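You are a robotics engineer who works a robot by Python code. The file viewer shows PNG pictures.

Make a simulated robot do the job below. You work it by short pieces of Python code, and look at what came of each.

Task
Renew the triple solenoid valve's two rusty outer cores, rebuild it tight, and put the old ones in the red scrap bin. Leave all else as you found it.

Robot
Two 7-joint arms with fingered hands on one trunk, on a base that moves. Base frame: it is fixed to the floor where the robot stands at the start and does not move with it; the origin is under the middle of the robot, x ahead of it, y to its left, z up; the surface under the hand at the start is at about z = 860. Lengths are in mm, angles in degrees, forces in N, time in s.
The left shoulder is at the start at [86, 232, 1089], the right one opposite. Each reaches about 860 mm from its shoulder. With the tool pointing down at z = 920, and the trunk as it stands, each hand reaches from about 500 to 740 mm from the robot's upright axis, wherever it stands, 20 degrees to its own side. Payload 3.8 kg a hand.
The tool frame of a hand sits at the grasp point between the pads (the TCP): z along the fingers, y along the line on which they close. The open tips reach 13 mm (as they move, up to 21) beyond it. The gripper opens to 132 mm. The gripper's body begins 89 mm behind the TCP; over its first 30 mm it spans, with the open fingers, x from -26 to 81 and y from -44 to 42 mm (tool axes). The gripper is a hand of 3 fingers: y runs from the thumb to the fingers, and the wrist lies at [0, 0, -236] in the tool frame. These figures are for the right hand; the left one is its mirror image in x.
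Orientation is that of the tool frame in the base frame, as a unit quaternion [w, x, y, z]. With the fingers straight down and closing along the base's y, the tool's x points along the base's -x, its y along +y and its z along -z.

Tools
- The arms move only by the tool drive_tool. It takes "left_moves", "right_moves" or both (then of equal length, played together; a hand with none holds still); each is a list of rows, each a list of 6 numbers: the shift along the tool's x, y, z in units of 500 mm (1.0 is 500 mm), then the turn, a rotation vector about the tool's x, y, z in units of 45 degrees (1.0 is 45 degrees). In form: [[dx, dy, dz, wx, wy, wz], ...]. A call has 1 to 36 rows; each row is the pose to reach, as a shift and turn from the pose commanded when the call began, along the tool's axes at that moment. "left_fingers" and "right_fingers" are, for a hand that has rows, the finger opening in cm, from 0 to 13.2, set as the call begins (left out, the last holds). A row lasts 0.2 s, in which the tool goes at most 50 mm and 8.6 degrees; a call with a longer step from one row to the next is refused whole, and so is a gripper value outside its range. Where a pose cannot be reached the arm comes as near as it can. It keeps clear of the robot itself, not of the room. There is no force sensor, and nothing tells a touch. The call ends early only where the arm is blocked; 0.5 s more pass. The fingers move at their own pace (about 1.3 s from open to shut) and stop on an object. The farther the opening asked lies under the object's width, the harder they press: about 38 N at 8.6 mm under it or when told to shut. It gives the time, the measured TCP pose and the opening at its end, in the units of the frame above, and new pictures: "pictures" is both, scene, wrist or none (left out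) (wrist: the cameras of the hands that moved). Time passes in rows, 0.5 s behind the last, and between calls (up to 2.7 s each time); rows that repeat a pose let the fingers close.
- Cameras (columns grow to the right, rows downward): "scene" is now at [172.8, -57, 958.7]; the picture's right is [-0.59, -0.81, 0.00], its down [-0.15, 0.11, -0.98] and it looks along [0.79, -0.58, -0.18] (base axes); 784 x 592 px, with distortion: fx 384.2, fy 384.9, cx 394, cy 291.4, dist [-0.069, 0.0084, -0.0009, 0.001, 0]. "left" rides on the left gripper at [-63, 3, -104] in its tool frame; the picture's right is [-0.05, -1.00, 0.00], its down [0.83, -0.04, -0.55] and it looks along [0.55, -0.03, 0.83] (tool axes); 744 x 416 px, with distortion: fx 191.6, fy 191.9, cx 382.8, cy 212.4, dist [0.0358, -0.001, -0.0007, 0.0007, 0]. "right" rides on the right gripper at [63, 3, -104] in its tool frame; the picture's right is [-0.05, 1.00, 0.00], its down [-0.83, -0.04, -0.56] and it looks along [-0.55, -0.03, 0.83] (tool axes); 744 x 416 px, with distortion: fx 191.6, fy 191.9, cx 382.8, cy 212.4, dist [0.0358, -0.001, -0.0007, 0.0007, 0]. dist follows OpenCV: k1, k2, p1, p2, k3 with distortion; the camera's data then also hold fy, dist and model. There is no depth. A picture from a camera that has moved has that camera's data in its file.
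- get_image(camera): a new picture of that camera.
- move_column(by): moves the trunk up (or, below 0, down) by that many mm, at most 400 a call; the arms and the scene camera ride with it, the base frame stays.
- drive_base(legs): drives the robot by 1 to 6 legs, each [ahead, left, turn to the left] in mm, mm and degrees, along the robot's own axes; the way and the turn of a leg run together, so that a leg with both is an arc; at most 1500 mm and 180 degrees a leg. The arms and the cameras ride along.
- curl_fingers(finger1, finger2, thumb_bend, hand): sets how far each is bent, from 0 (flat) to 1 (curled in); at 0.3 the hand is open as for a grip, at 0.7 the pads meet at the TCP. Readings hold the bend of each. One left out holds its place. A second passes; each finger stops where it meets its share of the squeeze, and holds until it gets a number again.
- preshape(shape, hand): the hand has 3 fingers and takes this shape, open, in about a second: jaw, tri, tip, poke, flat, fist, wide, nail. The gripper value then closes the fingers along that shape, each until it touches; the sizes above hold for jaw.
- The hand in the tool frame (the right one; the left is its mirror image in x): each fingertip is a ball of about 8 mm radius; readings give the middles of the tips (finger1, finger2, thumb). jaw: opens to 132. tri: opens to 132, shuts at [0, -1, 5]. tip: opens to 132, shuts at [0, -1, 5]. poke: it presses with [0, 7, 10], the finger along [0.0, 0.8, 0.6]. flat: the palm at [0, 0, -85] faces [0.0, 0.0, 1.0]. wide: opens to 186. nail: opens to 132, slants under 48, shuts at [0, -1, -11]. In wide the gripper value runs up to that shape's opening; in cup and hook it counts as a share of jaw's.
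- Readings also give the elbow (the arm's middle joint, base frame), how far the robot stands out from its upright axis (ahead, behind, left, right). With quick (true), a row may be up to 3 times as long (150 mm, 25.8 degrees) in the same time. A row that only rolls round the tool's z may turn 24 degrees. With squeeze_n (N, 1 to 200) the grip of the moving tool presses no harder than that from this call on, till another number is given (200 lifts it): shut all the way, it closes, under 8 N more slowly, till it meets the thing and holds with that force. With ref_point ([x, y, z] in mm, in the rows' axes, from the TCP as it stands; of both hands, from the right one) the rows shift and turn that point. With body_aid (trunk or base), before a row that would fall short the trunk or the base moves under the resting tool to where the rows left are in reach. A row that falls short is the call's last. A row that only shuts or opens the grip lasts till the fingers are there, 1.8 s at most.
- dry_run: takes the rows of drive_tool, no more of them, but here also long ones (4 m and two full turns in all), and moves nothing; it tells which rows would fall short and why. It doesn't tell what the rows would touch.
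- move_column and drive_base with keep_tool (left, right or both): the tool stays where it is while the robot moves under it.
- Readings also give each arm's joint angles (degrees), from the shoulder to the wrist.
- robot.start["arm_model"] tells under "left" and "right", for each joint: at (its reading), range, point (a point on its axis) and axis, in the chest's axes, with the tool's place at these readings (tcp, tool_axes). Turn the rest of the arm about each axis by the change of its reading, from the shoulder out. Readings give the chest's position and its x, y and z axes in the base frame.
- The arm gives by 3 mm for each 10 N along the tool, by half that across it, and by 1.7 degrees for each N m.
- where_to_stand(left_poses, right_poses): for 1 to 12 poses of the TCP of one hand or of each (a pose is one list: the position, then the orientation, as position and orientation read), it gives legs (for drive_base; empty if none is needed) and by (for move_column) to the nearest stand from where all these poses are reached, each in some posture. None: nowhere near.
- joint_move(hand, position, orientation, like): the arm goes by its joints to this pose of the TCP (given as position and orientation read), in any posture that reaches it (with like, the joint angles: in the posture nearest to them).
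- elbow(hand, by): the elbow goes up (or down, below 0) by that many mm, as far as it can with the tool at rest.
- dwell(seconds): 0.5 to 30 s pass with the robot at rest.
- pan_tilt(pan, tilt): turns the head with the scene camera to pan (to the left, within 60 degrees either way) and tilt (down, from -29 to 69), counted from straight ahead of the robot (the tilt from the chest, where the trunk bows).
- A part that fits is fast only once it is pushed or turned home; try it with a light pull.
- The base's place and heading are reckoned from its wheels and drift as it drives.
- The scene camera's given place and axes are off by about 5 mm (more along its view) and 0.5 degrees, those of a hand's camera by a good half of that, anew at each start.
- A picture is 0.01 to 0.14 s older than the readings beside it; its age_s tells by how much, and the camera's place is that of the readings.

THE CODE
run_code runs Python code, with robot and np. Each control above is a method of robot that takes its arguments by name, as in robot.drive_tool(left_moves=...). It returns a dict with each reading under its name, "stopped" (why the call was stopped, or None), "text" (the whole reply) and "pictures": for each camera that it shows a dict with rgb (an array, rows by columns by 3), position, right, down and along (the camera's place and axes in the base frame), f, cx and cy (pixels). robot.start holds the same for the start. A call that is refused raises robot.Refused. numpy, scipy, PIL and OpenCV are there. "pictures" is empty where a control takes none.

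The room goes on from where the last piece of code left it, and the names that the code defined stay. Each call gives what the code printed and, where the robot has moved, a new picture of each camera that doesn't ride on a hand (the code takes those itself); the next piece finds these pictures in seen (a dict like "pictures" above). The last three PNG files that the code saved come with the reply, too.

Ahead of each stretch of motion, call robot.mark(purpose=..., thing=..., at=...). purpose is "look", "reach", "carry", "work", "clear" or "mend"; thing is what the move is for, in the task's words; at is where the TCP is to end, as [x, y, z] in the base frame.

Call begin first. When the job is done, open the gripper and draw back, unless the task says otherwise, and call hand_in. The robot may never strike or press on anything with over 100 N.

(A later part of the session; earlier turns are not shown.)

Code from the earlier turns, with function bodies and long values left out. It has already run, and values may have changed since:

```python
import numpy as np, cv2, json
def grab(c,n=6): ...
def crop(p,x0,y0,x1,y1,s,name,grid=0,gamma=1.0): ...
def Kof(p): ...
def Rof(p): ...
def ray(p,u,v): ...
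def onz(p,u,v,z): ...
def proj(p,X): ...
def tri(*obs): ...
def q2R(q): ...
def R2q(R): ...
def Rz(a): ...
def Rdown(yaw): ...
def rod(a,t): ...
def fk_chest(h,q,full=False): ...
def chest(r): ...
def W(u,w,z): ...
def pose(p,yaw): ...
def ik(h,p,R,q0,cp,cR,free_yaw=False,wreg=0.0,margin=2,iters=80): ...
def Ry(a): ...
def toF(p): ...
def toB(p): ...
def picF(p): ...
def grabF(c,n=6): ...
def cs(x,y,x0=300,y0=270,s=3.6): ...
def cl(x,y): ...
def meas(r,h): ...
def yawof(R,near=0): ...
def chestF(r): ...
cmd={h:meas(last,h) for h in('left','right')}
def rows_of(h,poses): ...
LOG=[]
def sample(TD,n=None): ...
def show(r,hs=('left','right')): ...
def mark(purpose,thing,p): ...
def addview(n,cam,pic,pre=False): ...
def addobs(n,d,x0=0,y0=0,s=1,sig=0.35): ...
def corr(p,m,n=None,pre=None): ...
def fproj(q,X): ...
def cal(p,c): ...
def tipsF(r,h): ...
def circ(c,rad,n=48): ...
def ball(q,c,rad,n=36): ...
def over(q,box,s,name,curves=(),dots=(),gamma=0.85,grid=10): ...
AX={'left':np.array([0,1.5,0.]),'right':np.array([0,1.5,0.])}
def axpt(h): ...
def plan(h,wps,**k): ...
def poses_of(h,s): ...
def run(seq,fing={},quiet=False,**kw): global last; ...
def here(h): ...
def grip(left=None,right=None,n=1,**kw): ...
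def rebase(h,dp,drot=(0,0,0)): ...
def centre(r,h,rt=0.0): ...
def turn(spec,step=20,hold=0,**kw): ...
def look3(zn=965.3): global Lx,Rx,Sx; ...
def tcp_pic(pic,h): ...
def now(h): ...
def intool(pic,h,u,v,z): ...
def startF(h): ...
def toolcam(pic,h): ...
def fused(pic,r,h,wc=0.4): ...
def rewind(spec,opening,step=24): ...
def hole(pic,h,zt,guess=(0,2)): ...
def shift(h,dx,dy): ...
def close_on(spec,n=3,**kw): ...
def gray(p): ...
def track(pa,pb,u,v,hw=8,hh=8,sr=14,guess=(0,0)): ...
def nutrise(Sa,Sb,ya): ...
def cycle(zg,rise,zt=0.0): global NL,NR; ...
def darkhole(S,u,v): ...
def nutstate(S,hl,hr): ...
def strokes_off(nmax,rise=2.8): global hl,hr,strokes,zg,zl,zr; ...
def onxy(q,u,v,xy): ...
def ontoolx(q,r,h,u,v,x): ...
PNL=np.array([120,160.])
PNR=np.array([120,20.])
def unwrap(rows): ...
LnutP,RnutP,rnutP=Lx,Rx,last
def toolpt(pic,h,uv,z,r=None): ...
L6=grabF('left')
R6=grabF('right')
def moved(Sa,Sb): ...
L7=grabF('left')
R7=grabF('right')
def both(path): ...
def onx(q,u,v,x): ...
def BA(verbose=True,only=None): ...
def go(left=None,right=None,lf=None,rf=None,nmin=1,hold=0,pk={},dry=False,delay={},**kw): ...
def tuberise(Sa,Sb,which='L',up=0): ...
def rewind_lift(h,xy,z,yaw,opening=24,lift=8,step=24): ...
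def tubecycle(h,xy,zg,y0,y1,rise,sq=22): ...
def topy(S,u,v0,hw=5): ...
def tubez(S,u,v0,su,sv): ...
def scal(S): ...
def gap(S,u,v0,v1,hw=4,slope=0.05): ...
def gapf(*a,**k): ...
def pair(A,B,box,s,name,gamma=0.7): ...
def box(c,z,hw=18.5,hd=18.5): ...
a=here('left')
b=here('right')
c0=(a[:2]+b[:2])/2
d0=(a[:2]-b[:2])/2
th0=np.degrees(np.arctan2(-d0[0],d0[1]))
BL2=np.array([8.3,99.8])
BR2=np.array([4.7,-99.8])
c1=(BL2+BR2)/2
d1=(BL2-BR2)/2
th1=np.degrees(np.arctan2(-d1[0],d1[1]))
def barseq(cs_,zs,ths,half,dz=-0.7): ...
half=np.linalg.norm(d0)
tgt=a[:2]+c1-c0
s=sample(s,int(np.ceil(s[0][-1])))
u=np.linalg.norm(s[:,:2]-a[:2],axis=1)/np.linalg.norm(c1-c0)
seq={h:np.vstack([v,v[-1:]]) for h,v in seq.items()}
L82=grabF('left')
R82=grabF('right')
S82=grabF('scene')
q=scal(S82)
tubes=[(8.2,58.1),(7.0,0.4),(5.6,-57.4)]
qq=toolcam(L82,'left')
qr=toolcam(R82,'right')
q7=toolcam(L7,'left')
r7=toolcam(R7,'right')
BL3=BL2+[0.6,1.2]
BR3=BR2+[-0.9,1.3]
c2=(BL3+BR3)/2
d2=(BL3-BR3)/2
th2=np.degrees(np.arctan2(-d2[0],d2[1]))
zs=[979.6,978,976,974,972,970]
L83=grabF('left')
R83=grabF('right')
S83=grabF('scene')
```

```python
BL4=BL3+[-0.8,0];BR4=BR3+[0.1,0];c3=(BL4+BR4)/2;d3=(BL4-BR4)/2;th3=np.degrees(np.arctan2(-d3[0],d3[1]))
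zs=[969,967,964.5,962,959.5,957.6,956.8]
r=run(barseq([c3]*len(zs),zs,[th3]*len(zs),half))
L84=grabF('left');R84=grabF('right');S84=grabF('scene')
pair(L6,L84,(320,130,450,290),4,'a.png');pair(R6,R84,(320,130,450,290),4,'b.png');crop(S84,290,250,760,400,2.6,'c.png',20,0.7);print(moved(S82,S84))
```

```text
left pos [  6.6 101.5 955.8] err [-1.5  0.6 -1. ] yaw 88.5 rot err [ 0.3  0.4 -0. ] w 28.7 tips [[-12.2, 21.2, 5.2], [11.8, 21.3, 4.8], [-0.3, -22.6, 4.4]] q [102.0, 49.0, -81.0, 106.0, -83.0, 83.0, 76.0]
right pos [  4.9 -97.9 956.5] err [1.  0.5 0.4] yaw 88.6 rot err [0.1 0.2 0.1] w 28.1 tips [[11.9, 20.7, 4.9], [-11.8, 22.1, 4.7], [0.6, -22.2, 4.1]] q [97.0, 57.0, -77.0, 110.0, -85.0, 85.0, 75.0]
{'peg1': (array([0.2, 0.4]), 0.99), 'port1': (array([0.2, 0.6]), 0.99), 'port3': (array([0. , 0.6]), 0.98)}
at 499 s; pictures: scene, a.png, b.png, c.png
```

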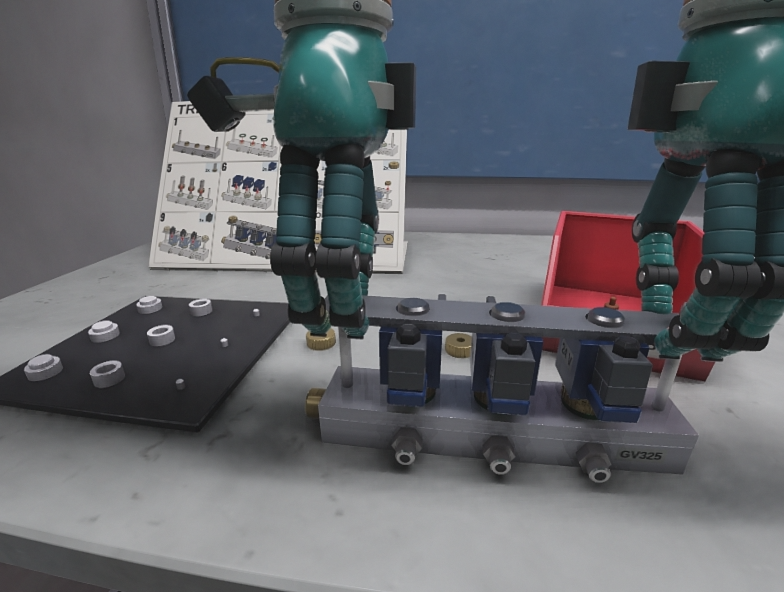

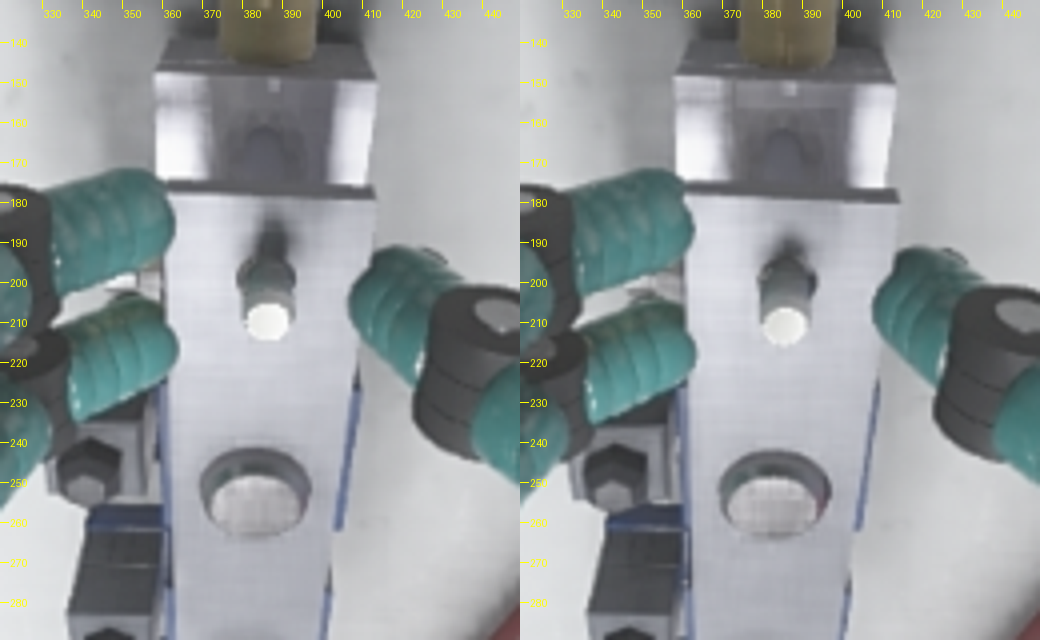

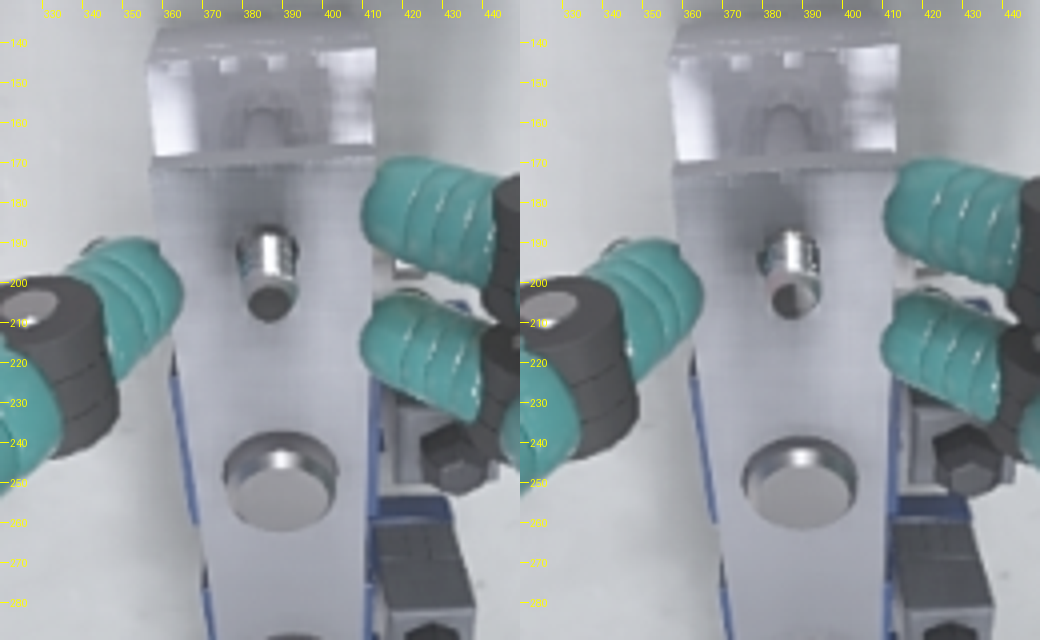

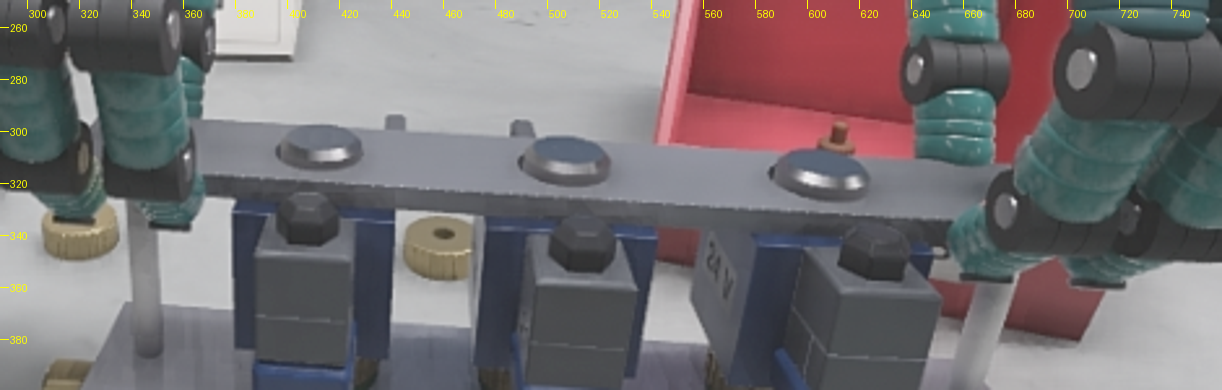

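```python
def yw(R): return round(float(np.degrees(np.arctan2(R[1,1],R[0,1]))-90)%360)
for i,(c,r_) in enumerate(LOG[:32]):
    print(i,r_['clock'],'L',c['left'][0],yw(c['left'][1]),r_['left_gripper_width'],'R',c['right'][0],yw(c['right'][1]),r_['right_gripper_width'])
pair(LnutP,RnutP,(320,140,450,270),4,'a.png');print(PNL,PNR)
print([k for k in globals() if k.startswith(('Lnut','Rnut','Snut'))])
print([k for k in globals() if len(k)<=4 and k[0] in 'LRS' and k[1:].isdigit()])
```

```text
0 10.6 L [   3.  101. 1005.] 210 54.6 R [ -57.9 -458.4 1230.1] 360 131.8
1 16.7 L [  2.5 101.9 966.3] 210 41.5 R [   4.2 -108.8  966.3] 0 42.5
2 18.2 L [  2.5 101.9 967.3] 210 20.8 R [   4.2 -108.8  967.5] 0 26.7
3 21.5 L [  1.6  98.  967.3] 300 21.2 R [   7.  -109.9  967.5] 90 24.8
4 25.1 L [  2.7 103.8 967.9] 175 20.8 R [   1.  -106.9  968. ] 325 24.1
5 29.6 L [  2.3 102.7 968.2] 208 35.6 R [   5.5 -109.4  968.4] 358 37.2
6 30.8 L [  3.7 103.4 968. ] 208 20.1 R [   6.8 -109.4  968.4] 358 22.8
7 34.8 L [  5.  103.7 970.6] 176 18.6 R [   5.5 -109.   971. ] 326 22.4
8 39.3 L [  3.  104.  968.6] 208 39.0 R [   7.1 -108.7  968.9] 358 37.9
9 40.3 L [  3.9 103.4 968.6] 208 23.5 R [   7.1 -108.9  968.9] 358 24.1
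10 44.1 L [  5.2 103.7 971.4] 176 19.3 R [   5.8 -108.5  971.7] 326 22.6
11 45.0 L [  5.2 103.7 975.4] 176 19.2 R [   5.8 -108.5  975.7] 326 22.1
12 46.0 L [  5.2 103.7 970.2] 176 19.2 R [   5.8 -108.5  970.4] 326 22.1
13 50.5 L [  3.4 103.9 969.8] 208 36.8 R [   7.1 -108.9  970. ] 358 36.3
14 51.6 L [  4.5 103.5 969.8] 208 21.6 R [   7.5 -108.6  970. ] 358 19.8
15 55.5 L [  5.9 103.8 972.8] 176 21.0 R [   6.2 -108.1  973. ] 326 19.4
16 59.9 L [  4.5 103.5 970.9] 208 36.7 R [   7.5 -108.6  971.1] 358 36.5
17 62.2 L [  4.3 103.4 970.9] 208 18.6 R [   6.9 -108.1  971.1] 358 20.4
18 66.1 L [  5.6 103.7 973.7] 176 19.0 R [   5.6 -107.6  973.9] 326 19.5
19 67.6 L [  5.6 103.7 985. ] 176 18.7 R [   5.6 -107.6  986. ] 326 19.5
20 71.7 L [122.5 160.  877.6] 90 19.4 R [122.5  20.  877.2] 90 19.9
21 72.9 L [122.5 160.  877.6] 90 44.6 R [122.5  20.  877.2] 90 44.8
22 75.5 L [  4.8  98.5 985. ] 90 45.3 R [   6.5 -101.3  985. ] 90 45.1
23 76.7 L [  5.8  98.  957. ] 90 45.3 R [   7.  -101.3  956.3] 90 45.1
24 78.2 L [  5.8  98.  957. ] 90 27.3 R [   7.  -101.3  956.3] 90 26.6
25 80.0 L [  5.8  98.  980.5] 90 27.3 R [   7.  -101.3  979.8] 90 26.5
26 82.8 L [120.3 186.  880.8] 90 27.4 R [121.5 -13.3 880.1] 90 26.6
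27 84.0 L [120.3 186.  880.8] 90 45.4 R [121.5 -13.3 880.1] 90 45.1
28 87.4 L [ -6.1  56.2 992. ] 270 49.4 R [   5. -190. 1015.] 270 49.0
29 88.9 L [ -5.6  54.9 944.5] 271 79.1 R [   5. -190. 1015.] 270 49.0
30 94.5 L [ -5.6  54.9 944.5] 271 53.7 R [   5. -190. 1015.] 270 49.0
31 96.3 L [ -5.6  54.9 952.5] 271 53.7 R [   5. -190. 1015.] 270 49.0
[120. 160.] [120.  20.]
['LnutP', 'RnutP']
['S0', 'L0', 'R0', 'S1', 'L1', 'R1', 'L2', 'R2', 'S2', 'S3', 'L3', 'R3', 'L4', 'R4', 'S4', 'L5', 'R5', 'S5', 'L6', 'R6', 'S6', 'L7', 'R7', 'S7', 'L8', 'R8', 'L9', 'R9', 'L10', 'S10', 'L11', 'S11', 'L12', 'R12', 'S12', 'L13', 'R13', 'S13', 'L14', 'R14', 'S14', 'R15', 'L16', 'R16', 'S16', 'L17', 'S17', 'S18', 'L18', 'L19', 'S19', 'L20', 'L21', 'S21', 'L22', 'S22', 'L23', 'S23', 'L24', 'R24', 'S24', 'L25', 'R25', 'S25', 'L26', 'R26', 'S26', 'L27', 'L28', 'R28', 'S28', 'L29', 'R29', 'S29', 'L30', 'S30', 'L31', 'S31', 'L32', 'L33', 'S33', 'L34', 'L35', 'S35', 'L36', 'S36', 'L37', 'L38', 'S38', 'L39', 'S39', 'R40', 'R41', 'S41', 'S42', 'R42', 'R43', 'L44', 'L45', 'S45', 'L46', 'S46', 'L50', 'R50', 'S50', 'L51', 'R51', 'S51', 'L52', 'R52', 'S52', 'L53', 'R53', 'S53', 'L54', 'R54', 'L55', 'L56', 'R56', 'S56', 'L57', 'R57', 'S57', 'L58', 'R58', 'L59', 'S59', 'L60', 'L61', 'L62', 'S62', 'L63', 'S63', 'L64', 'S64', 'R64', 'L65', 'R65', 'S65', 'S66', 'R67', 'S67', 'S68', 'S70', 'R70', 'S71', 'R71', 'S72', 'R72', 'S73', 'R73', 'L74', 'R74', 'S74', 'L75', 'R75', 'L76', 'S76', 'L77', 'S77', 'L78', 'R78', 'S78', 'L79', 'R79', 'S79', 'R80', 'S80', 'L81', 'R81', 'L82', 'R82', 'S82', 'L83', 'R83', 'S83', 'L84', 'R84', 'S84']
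at 499 s; pictures: a.png
```

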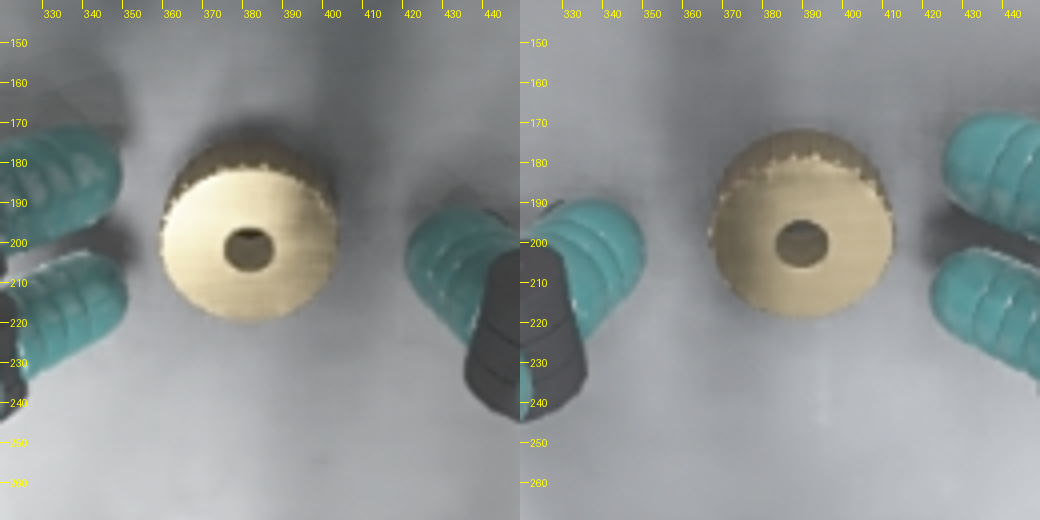

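```python
q=scal(S84);print('nails',onxy(q,318,335,(-18,113)),onxy(q,355,338,(-18,89)))
AX['left']=np.array([0,2.5,0.]);AX['right']=np.array([0,2.5,0.]);a=here('left');b=here('right')
print('nuts in scene',onz(scal(S82),320.5,333.3,873),onz(scal(S82),460.2,339.8,873))
wl=[(a[0],a[1],992,a[3]),(PNL[0],PNL[1],992,90),(PNL[0],PNL[1],900,90)]
wr=[(b[0],b[1],992,b[3]),(PNR[0],PNR[1],992,90),(PNR[0],PNR[1],900,90)]
mark('reach','the two thumb nuts',[PNL[0],PNL[1],875.5])
r=go(left=wl,right=wr,lf=42,rf=42,pk=dict(blend=15),delay={'left':2,'right':2},hold=1)
L85=grabF('left');R85=grabF('right');S85=grabF('scene')
pair(L85,R85,(320,130,450,260),4,'a.png');crop(S85,290,250,760,440,2.6,'c.png',20,0.7)
print(hole(L85,'left',27),hole(R85,'right',27),hole(LnutP,'left',4.6),hole(RnutP,'right',4.2))
```

```text
nails [-17.9 112.8 946.7] [-18.3  90.1 946.5]
nuts in scene [115.3 159.3 873. ] [118.3  20.7 873. ]
left pos [120.2 162.  899. ] err [-2.3  2.  -1. ] yaw 89.9 rot err [ 0.2  0.  -0.1] w 41.8 tips [[-12.7, 29.1, 5.6], [11.7, 29.3, 5.1], [-0.3, -30.6, 3.9]] q [95.0, 46.0, -83.0, 79.0, -86.0, 80.0, 53.0]
right pos [122.8  20.9 899.3] err [ 0.3  0.9 -0.7] yaw 89.9 rot err [-0.1 -0.1 -0.1] w 41.1 tips [[12.3, 29.7, 5.0], [-12.1, 28.6, 6.2], [-0.3, -29.9, 4.5]] q [98.0, 26.0, -80.0, 64.0, -88.0, 83.0, 58.0]
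None None None None
at 503 s; pictures: scene, a.png, c.png
```

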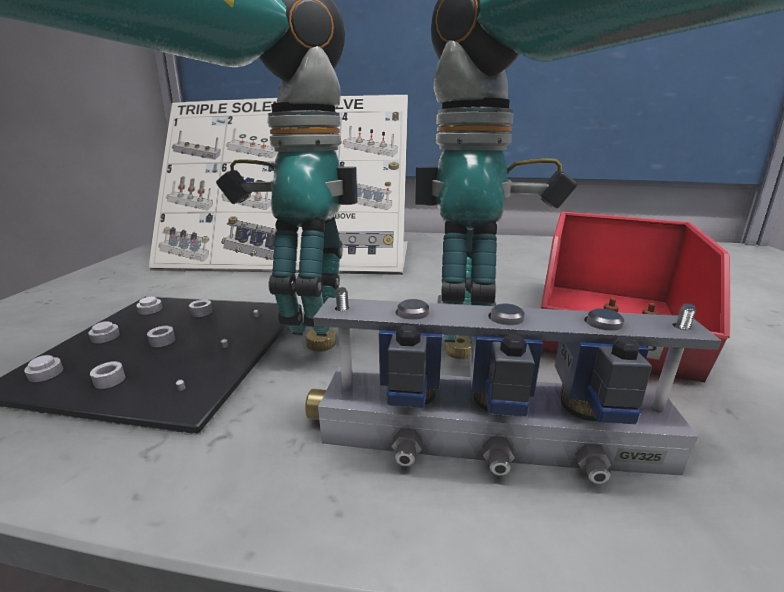

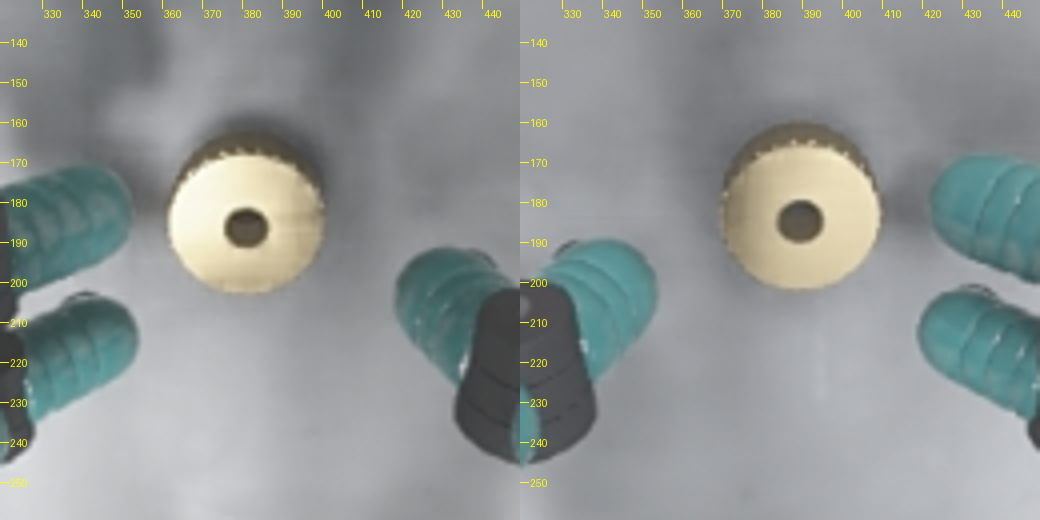

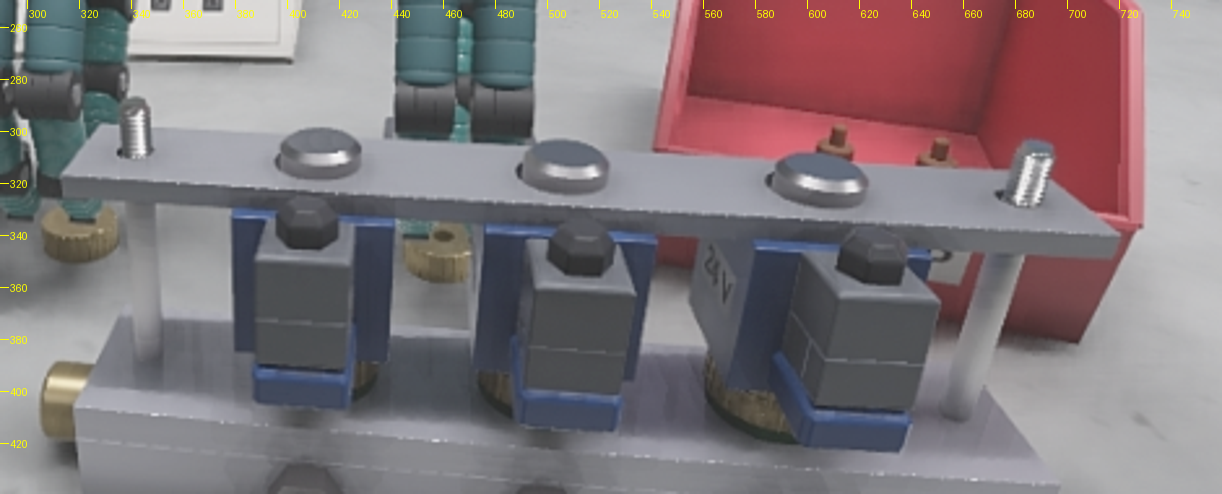

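```python
nl=onz(toolcam(L85,'left'),381.0,186.5,26.3);nr=onz(toolcam(R85,'right'),389.5,184.7,26.6);print(nl,nr)
print(onz(toolcam(LnutP,'left'),381.7,201.9,4.2),onz(toolcam(RnutP,'right'),389.9,200.2,4.2))
NL=np.array(PNL)+shift('left',0.7*(nl[0]-0),0.7*(nl[1]-1.4));NR=np.array(PNR)+shift('right',0.7*(nr[0]+0.3),0.7*(nr[1]-4.2));print(NL,NR)
r=go(left=[(*NL,893,90,10),(*NL,875.6,90,10)],right=[(*NR,893,90,10),(*NR,875.3,90,10)])
L86=grabF('left');R86=grabF('right')
pair(L86,R86,(320,140,450,270),4,'a.png')
```

```text
[ 0.6  2.7 26.3] [-1.1  3.7 26.6]
[0.8 2.  4.2] [-1.1  3.4  4.2]
[119.1 159.6] [120.3  20.5]
left pos [120.7 160.9 876.4] err [-0.9  1.3  0.8] yaw 89.9 rot err [ 0.2  0.  -0.1] w 41.8 tips [[-12.7, 29.1, 5.6], [11.7, 29.3, 5.1], [-0.3, -30.6, 3.9]] q [93.0, 45.0, -84.0, 79.0, -88.0, 78.0, 53.0]
right pos [124.3  22.4 875. ] err [ 1.4  1.9 -0.3] yaw 89.9 rot err [ 0.   0.  -0.1] w 41.1 tips [[12.3, 29.7, 5.0], [-12.1, 28.6, 6.2], [-0.3, -29.9, 4.5]] q [96.0, 24.0, -81.0, 62.0, -89.0, 81.0, 57.0]
at 504 s; pictures: scene, a.png
```

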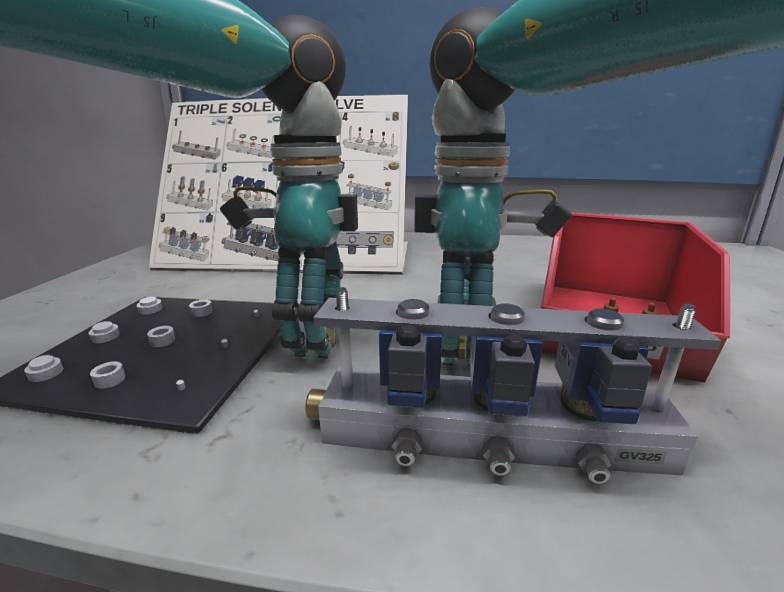

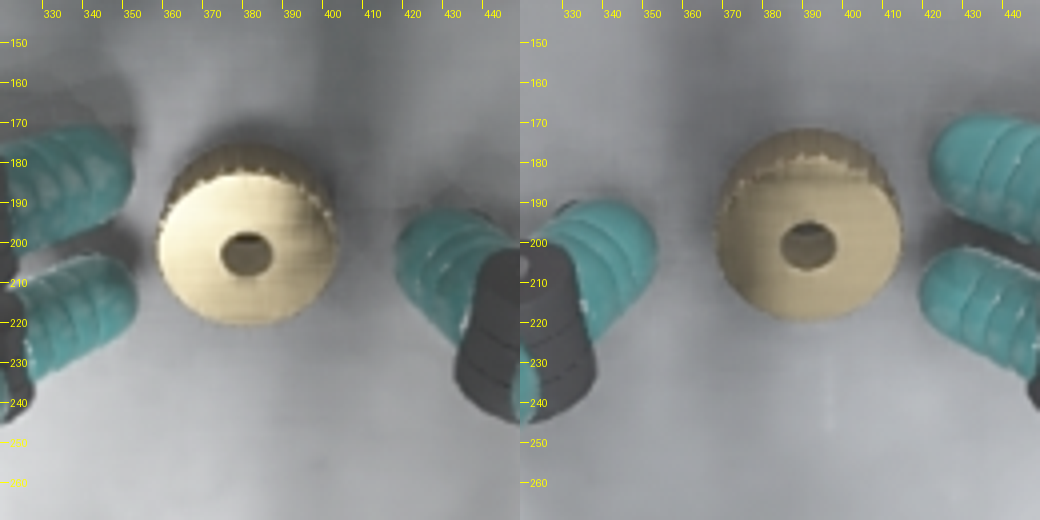

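```python
r=close_on({'left':(NL+[-0.3,0],875.0),'right':(NR,874.9)},n=2,squeeze_n=14);print(centre(r,'left',0.5),centre(r,'right',0.5))
L87=grabF('left');R87=grabF('right')
pair(L87,R87,(330,150,440,250),5,'a.png')
```

```text
left pos [119.6 161.1 874.1] err [-1.7  1.5 -0.9] yaw 89.9 rot err [ 0.2  0.  -0.1] w 20.6 tips [[-11.3, 18.8, 5.0], [12.2, 17.4, 4.9], [-0.6, -17.8, 2.7]] q [93.0, 45.0, -84.0, 79.0, -88.0, 78.0, 53.0]
right pos [124.4  22.4 874.8] err [ 1.5  1.8 -0.1] yaw 89.9 rot err [ 0.   0.  -0.1] w 19.6 tips [[11.9, 17.1, 5.3], [-12.6, 15.0, 4.8], [0.3, -20.0, 4.2]] q [96.0, 24.0, -81.0, 62.0, -89.0, 81.0, 57.0]
(array([-0.5,  2.4,  4.2]), array([117.2, 161.6, 869.9]), np.float64(19.7)) (array([1. , 0.4, 4.8]), array([124. ,  21.4, 870. ]), np.float64(19.9))
at 506 s; pictures: scene, a.png
```

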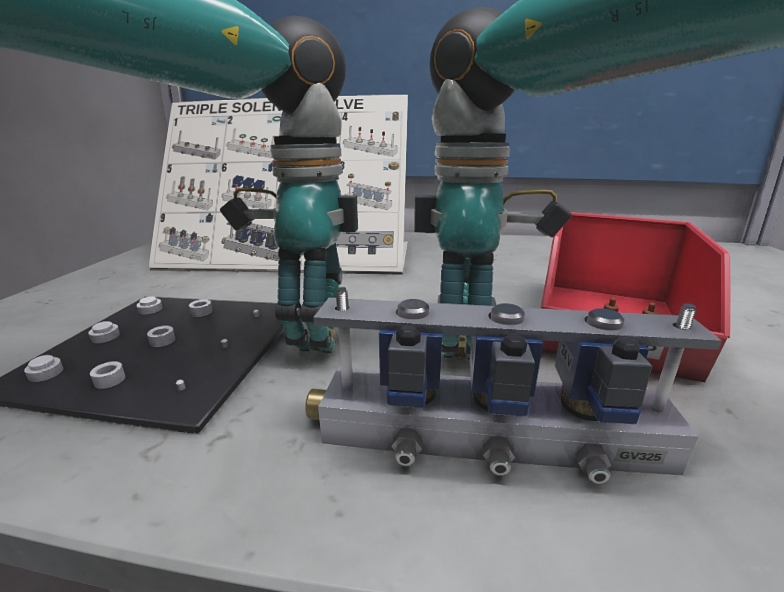

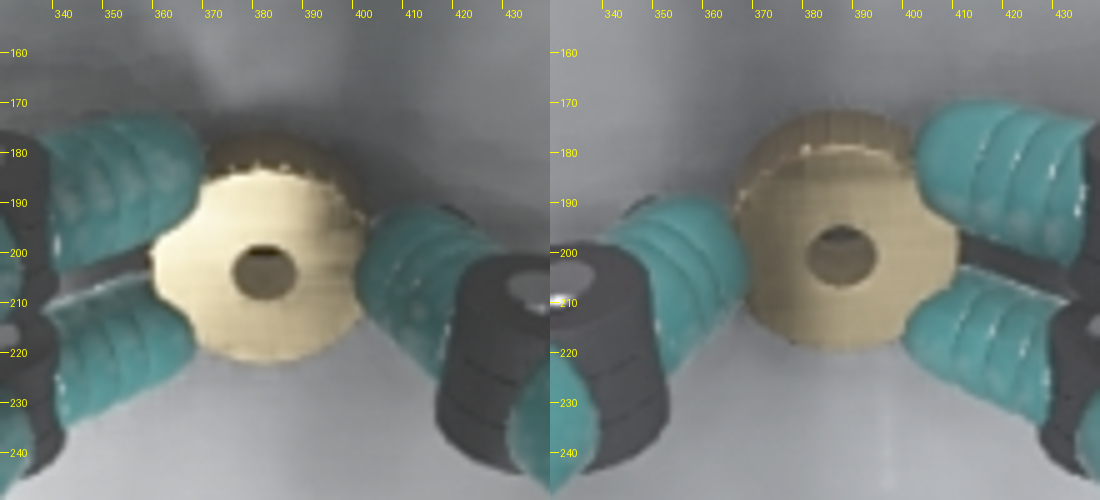

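```python
nl=onz(toolcam(L87,'left'),382.3,204,1.8);nr=onz(toolcam(R87,'right'),387.8,200.6,2.0);print(nl,nr)
c84=LOG[[i for i,l in enumerate(LOG) if abs(l[0]['left'][0][2]-956.8)<0.01][-1]][0]
sl=onz(toolcam(L84,'left'),385.5,211,956.3-967.3);sr=onz(toolcam(R84,'right'),387.3,204.6,956.4-967.3);print(sl,sr)
SL=(c84['left'][0]+c84['left'][1]@(sl+[0,1.1,0]))[:2];SRr=(c84['right'][0]+c84['right'][1]@(sr+[0.3,-1.6,0]))[:2];print(SL,SRr)
q=scal(S85);print(onz(q,341.3,288.8,967.3),onz(q,688,305.5,967.3))
AX['left']=np.array([0.3,2.6,0.]);AX['right']=np.array([0,0.5,0.]);a=here('left');b=here('right')
wl=[(a[0],a[1],1003,100),(*SL,1003,176),(*SL,985,176,12)]
wr=[(b[0],b[1],1003,120),(*SRr,1003,326),(*SRr,985,326,12)]
seq=go(left=wl,right=wr,pk=dict(wmax=16,blend=15),dry=True)
print(np.hstack([seq['left'],seq['right']]))
```

```text
[0.9 1.6 1.8] [-0.1  2.   2. ]
[ -2.3  -0.1 -11. ] [  4.9   1.7 -10.9]
[  7.1 103.2] [   3.7 -103.6]
[  7.7 103.9 967.3] [   4.5 -103.2  967.3]
20 every row is in reach
left fingertips at the last pose, as now bent (base frame): [[541.0, -313.0, 979.0], [563.0, -322.0, 979.0], [565.0, -284.0, 980.0]]
right fingertips at the last pose, as now bent (base frame): [[499.0, -480.0, 980.0], [512.0, -500.0, 980.0], [477.0, -513.0, 981.0]]
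[[ 118.7  159.3  877.    90.2  122.3   20.5  880.4   91.3]
 [ 118.7  159.3  883.    90.6  122.3   20.5  896.8   95.1]
 [ 118.7  159.3  893.    91.4  122.3   20.5  924.1  101.5]
 [ 118.7  159.3  907.    92.5  122.3   20.5  961.5  110.3]
 [ 118.7  159.3  925.    93.9  121.5   19.7  995.2  119.6]
 [ 118.7  159.3  946.9   95.6  113.5   11.3 1002.9  135.2]
 [ 118.7  159.3  970.    97.4  104.5    1.9 1003.   151. ]
 [ 118.2  159.1  993.1   99.6   95.4   -7.6 1003.   166.7]
 [ 107.   153.4 1002.9  108.    86.4  -17.1 1003.   182.4]
 [  93.4  146.6 1003.   117.2   77.3  -26.6 1003.   198.2]
 [  79.8  139.8 1003.   126.5   68.3  -36.  1003.   213.9]
 [  66.2  132.9 1003.   135.8   59.2  -45.5 1003.   229.6]
 [  52.6  126.1 1003.   145.    50.1  -55.  1003.   245.4]
 [  39.   119.2 1003.   154.3   41.1  -64.5 1003.   261.1]
 [  26.1  112.8 1003.   163.1   32.   -74.  1003.   276.8]
 [  15.7  107.6 1003.   170.2   23.   -83.4 1003.   292.5]
 [   8.4  103.9 1000.3  175.1   13.9  -92.9 1003.   308.3]
 [   7.1  103.2  992.9  176.     5.8 -101.4 1001.8  322.4]
 [   7.1  103.2  987.   176.     3.7 -103.6  990.8  326. ]
 [   7.1  103.2  985.   176.     3.7 -103.6  985.   326. ]]
at 506 s; pictures: scene
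```

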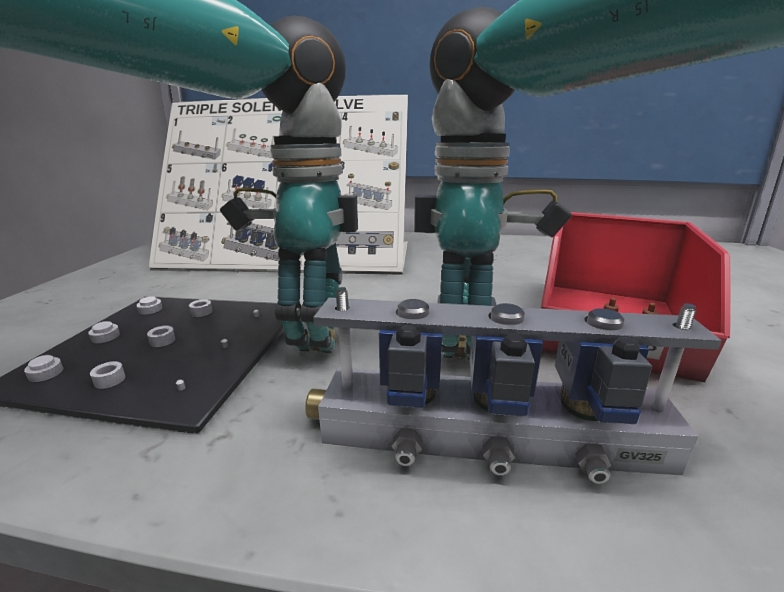

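```python
mark('carry','thumb nuts onto the studs',[*SL,972.5])
r=go(left=wl,right=wr,pk=dict(wmax=16,blend=15),hold=1)
L88=grabF('left');R88=grabF('right');S88=grabF('scene')
pair(L88,R88,(325,125,445,250),4.5,'a.png')
q=scal(S88);print(q.get('n'))
s1=onz(q,341.3,288.8,967.3);s2=onz(q,688,305.5,967.3)
crop(S88,300,240,385,325,10,'b.png',10,0.7);crop(S88,640,245,745,340,9,'c.png',10,0.7)
```

```text
left pos [  6.3 106.7 983.8] err [-0.7  0.8 -1.2] yaw 175.7 rot err [-0.   0.2 -0.3] w 20.7 tips [[-11.3, 18.8, 5.0], [12.2, 17.4, 4.9], [-0.6, -17.8, 2.7]] q [108.0, 52.0, -85.0, 106.0, -77.0, 81.0, 162.0]
right pos [   3.8 -103.1  985.4] err [0.4 0.9 0.4] yaw 325.9 rot err [ 0.   0.  -0.1] w 19.6 tips [[11.9, 17.1, 5.3], [-12.6, 15.0, 4.8], [0.3, -20.0, 4.2]] q [92.0, 56.0, -66.0, 110.0, -86.0, 94.0, -162.0]
7
at 511 s; pictures: scene, a.png, b.png, c.png
```

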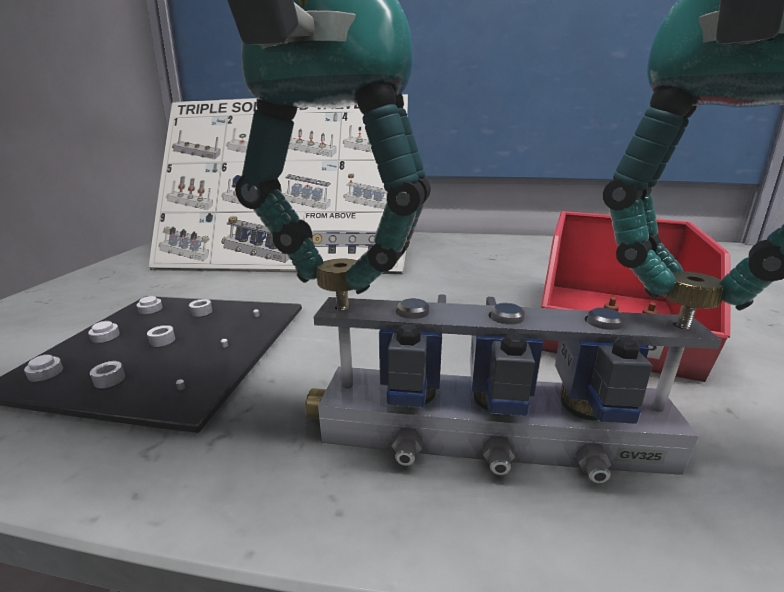

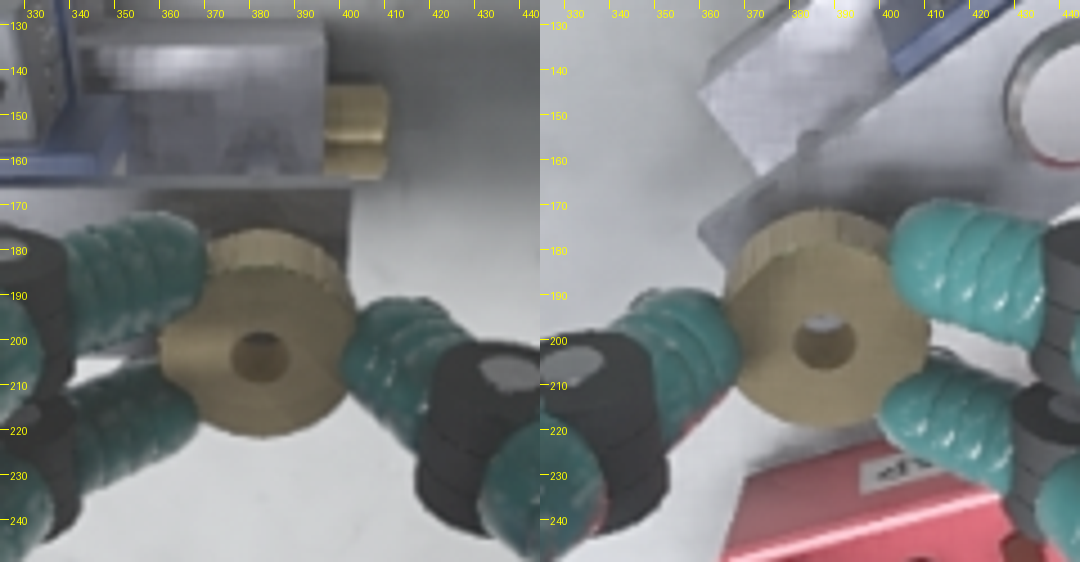

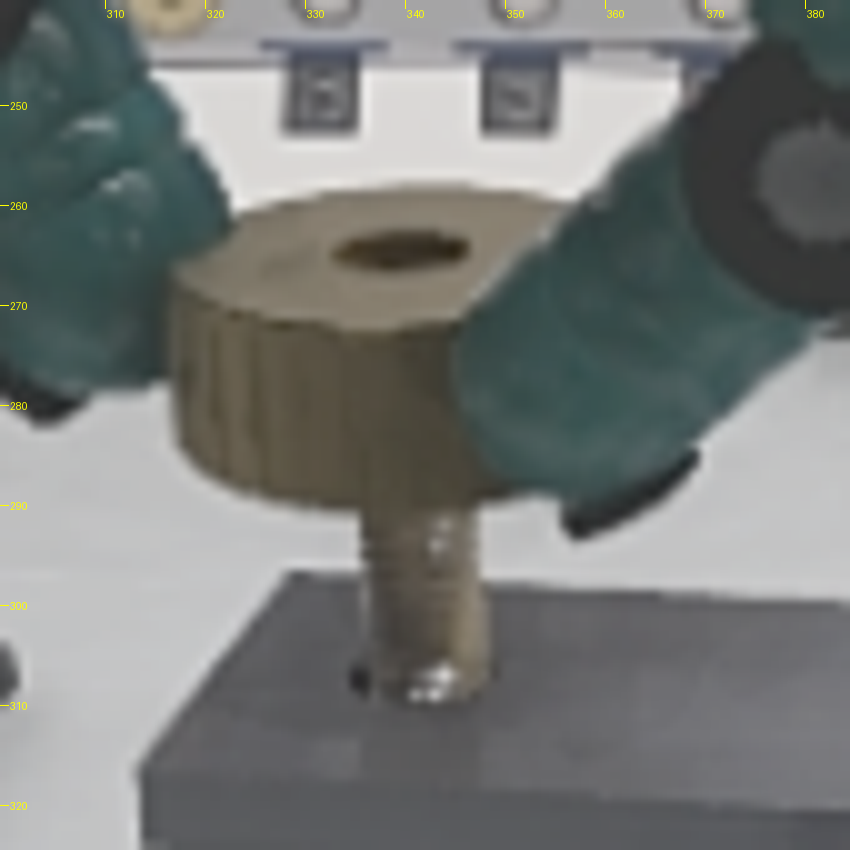

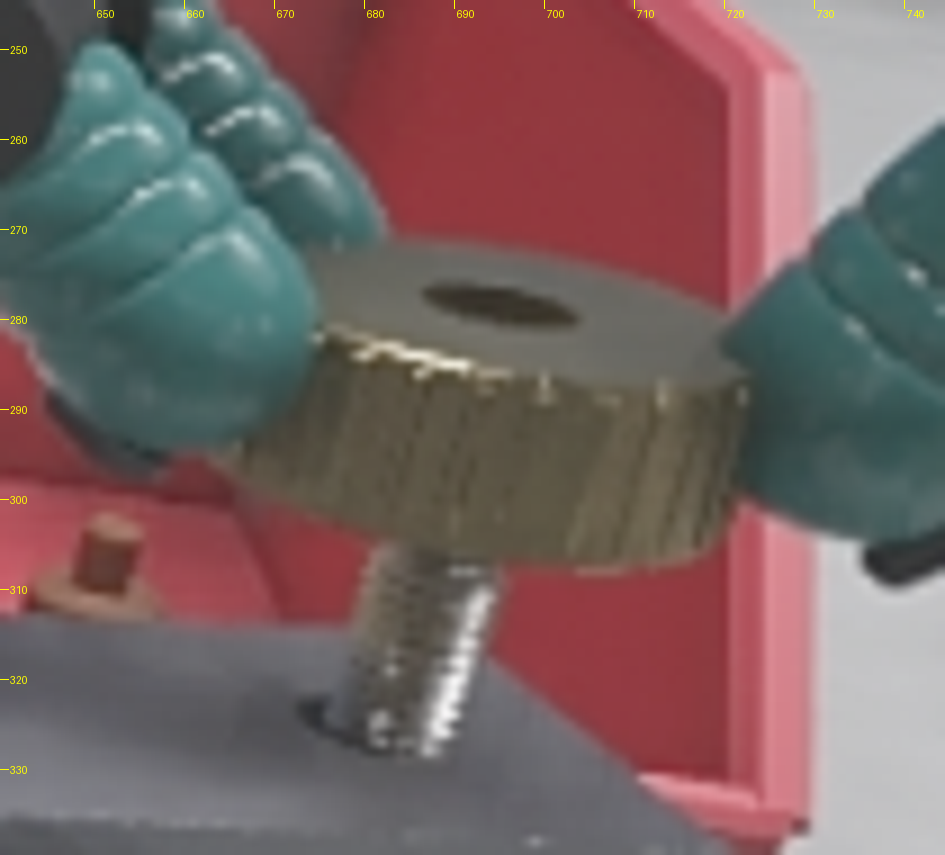

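```python
qq=toolcam(L88,'left');qr=toolcam(R88,'right')
print('L nut',onz(qq,382.7,204,1.8),'R nut',onz(qr,387.8,200.8,2))
def inF(h,p): return cmd[h][0]+cmd[h][1]@p
def barpts(stud,th,z=954):
    u=np.array([-np.sin(np.radians(th)),np.cos(np.radians(th))]);w=np.array([u[1],-u[0]])
    return u,w
zl=984.3-954;zr=985.2-954
pl=[onz(qq,402.3,166.6,zl),onz(qq,370,166.0,zl),onz(qq,401.8,183,zl)];print('L bar corner, edge, end',pl)
pr=[onz(qr,359.6,176.6,zr),onz(qr,400,147.2,zr),onz(qr,366,187,zr)];print('R bar corner, edge, end',pr)
# nut relative to the bar corner, in bar axes
for h,p,n in(('left',pl,onz(qq,382.7,204,1.8)),('right',pr,onz(qr,387.8,200.8,2))):
    print(h,'corner->nut in F axes',(cmd[h][1]@(n-p[0]))[:2],'edge dir',(cmd[h][1]@(p[1]-p[0]))[:2])
# the same in the seated picture: corner -> stud
q4=toolcam(L84,'left');r4=toolcam(R84,'right')
print('L84',(c84['left'][1]@(onz(q4,385.5,211,-11)-onz(q4,360,178.3,2.3)))[:2],(c84['left'][1]@(onz(q4,385.5,211,-11)-onz(q4,414,180.3,2.3)))[:2])
print('R84',(c84['right'][1]@(onz(r4,387.3,204.6,-10.9)-onz(r4,357.8,173,2.4)))[:2],(c84['right'][1]@(onz(r4,387.3,204.6,-10.9)-onz(r4,414,171.3,2.4)))[:2])
print('scene nuts',onz(q,339.5,264.6,982.5),onz(q,695.2,278.6,983.2),'stud bases',onz(q,342.2,307.2,954),onz(q,683.3,325.3,954))
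crop(R88,345,125,425,205,11,'a.png',10,0.8);crop(L88,345,135,425,205,11,'b.png',10,0.8)
```

```text
L nut [0.9 1.4 1.8] R nut [-0.2  2.   2. ]
L bar corner, edge, end [array([-14.1, -12. ,  30.3]), array([-13.3,  11.3,  30.3]), array([ -1.2, -13.1,  30.3])]
R bar corner, edge, end [array([  4.4, -18.1,  31.2]), array([24. , 11.7, 31.2]), array([ -4.3, -14.2,  31.2])]
left corner->nut in F axes [ 13.9 -14.4] edge dir [ -0.9 -23.3]
right corner->nut in F axes [15.  14.1] edge dir [ 0.4 35.6]
L84 [ 15.4 -14. ] [-16.7 -13.6]
R84 [-15.8  14.2] [16.2 12.8]
scene nuts [  9.2 104.7 982.5] [   5.9 -103.5  983.2] stud bases [  7.9 104.3 954. ] [   4.8 -104.   954. ]
at 511 s; pictures: a.png, b.png
```

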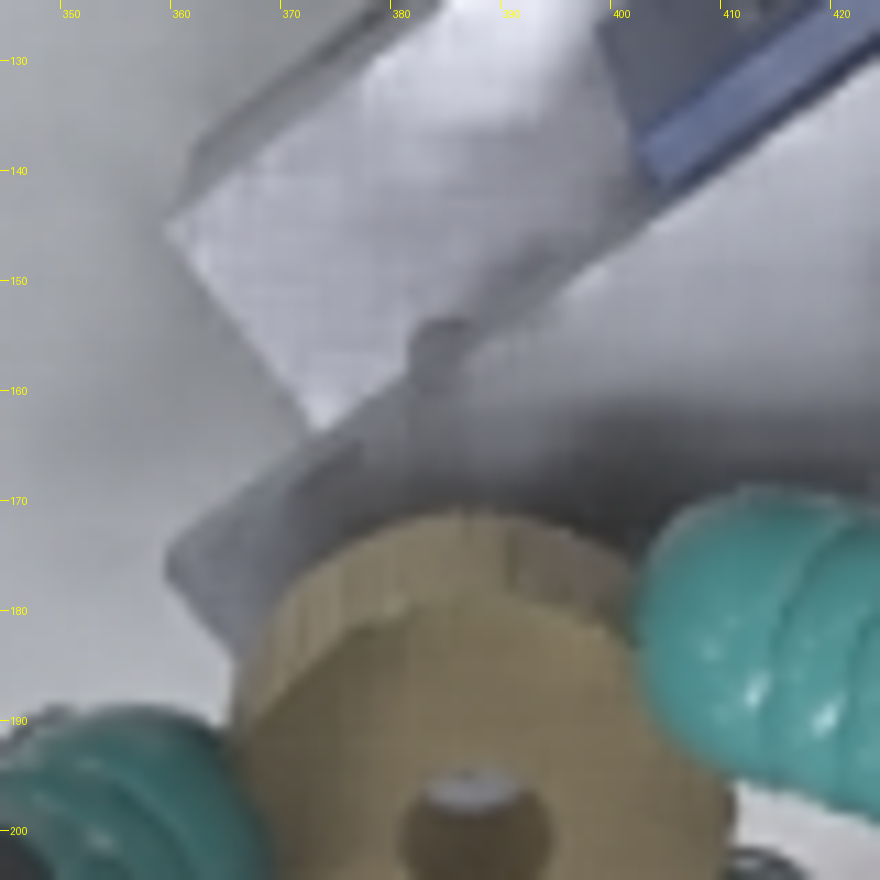

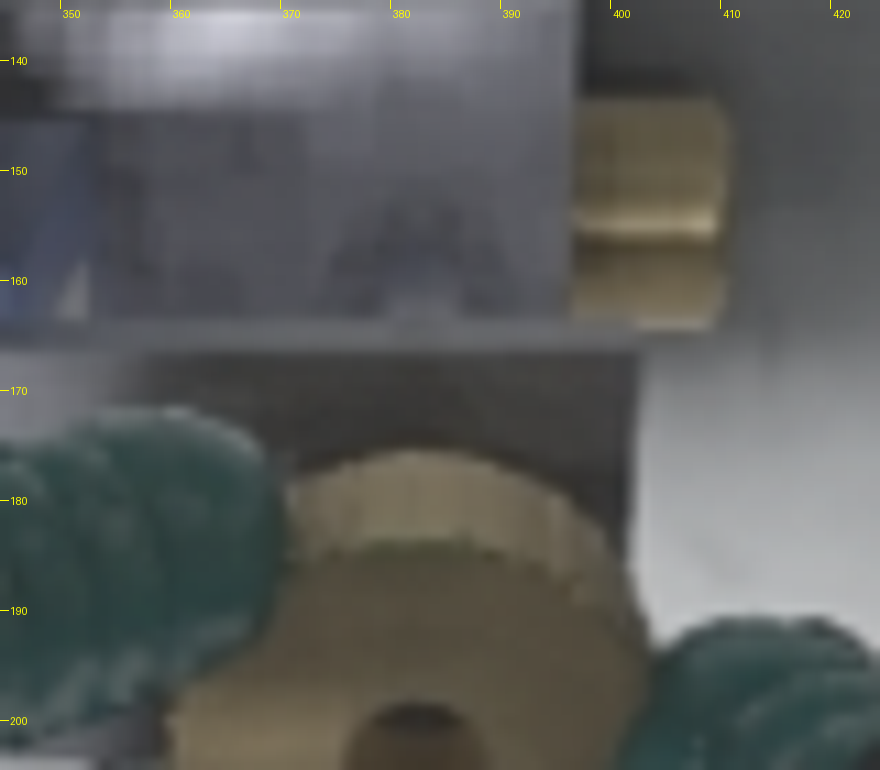

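```python
SL2=SL+[0.8,0.0];SR2=SRr+[0.7,-0.5]
zs=np.array([984.5,983,981,979,977,975,973.5,972.6])
r=run({'left':np.array([[*SL2,z,176] for z in zs]),'right':np.array([[*SR2,z-0.3,326] for z in zs])})
L89=grabF('left');R89=grabF('right');S89=grabF('scene')
pair(L89,R89,(325,140,445,250),4.5,'a.png');print(moved(S88,S89))
crop(S89,300,250,385,335,9,'b.png',10,0.7);crop(S89,640,260,745,350,8,'c.png',10,0.7)
```

```text
left pos [  6.1 106.4 972.2] err [-1.7  0.5 -0.4] yaw 175.7 rot err [-0.   0.1 -0.3] w 20.7 tips [[-11.3, 18.8, 5.0], [12.2, 17.4, 4.9], [-0.6, -17.8, 2.7]] q [107.0, 51.0, -86.0, 106.0, -79.0, 80.0, 162.0]
right pos [   4.5 -103.2  972.6] err [0.4 1.3 0.3] yaw 325.9 rot err [-0.  -0.1 -0.1] w 19.2 tips [[11.9, 17.1, 5.3], [-12.6, 15.0, 4.8], [0.3, -20.0, 4.2]] q [91.0, 56.0, -66.0, 110.0, -87.0, 93.0, -163.0]
{'peg1': (array([-0.8,  0. ]), 0.97), 'port1': (array([-0.4,  0.2]), 0.99), 'port3': (array([-0.2,  0. ]), 0.99)}
at 513 s; pictures: scene, a.png, b.png, c.png
```

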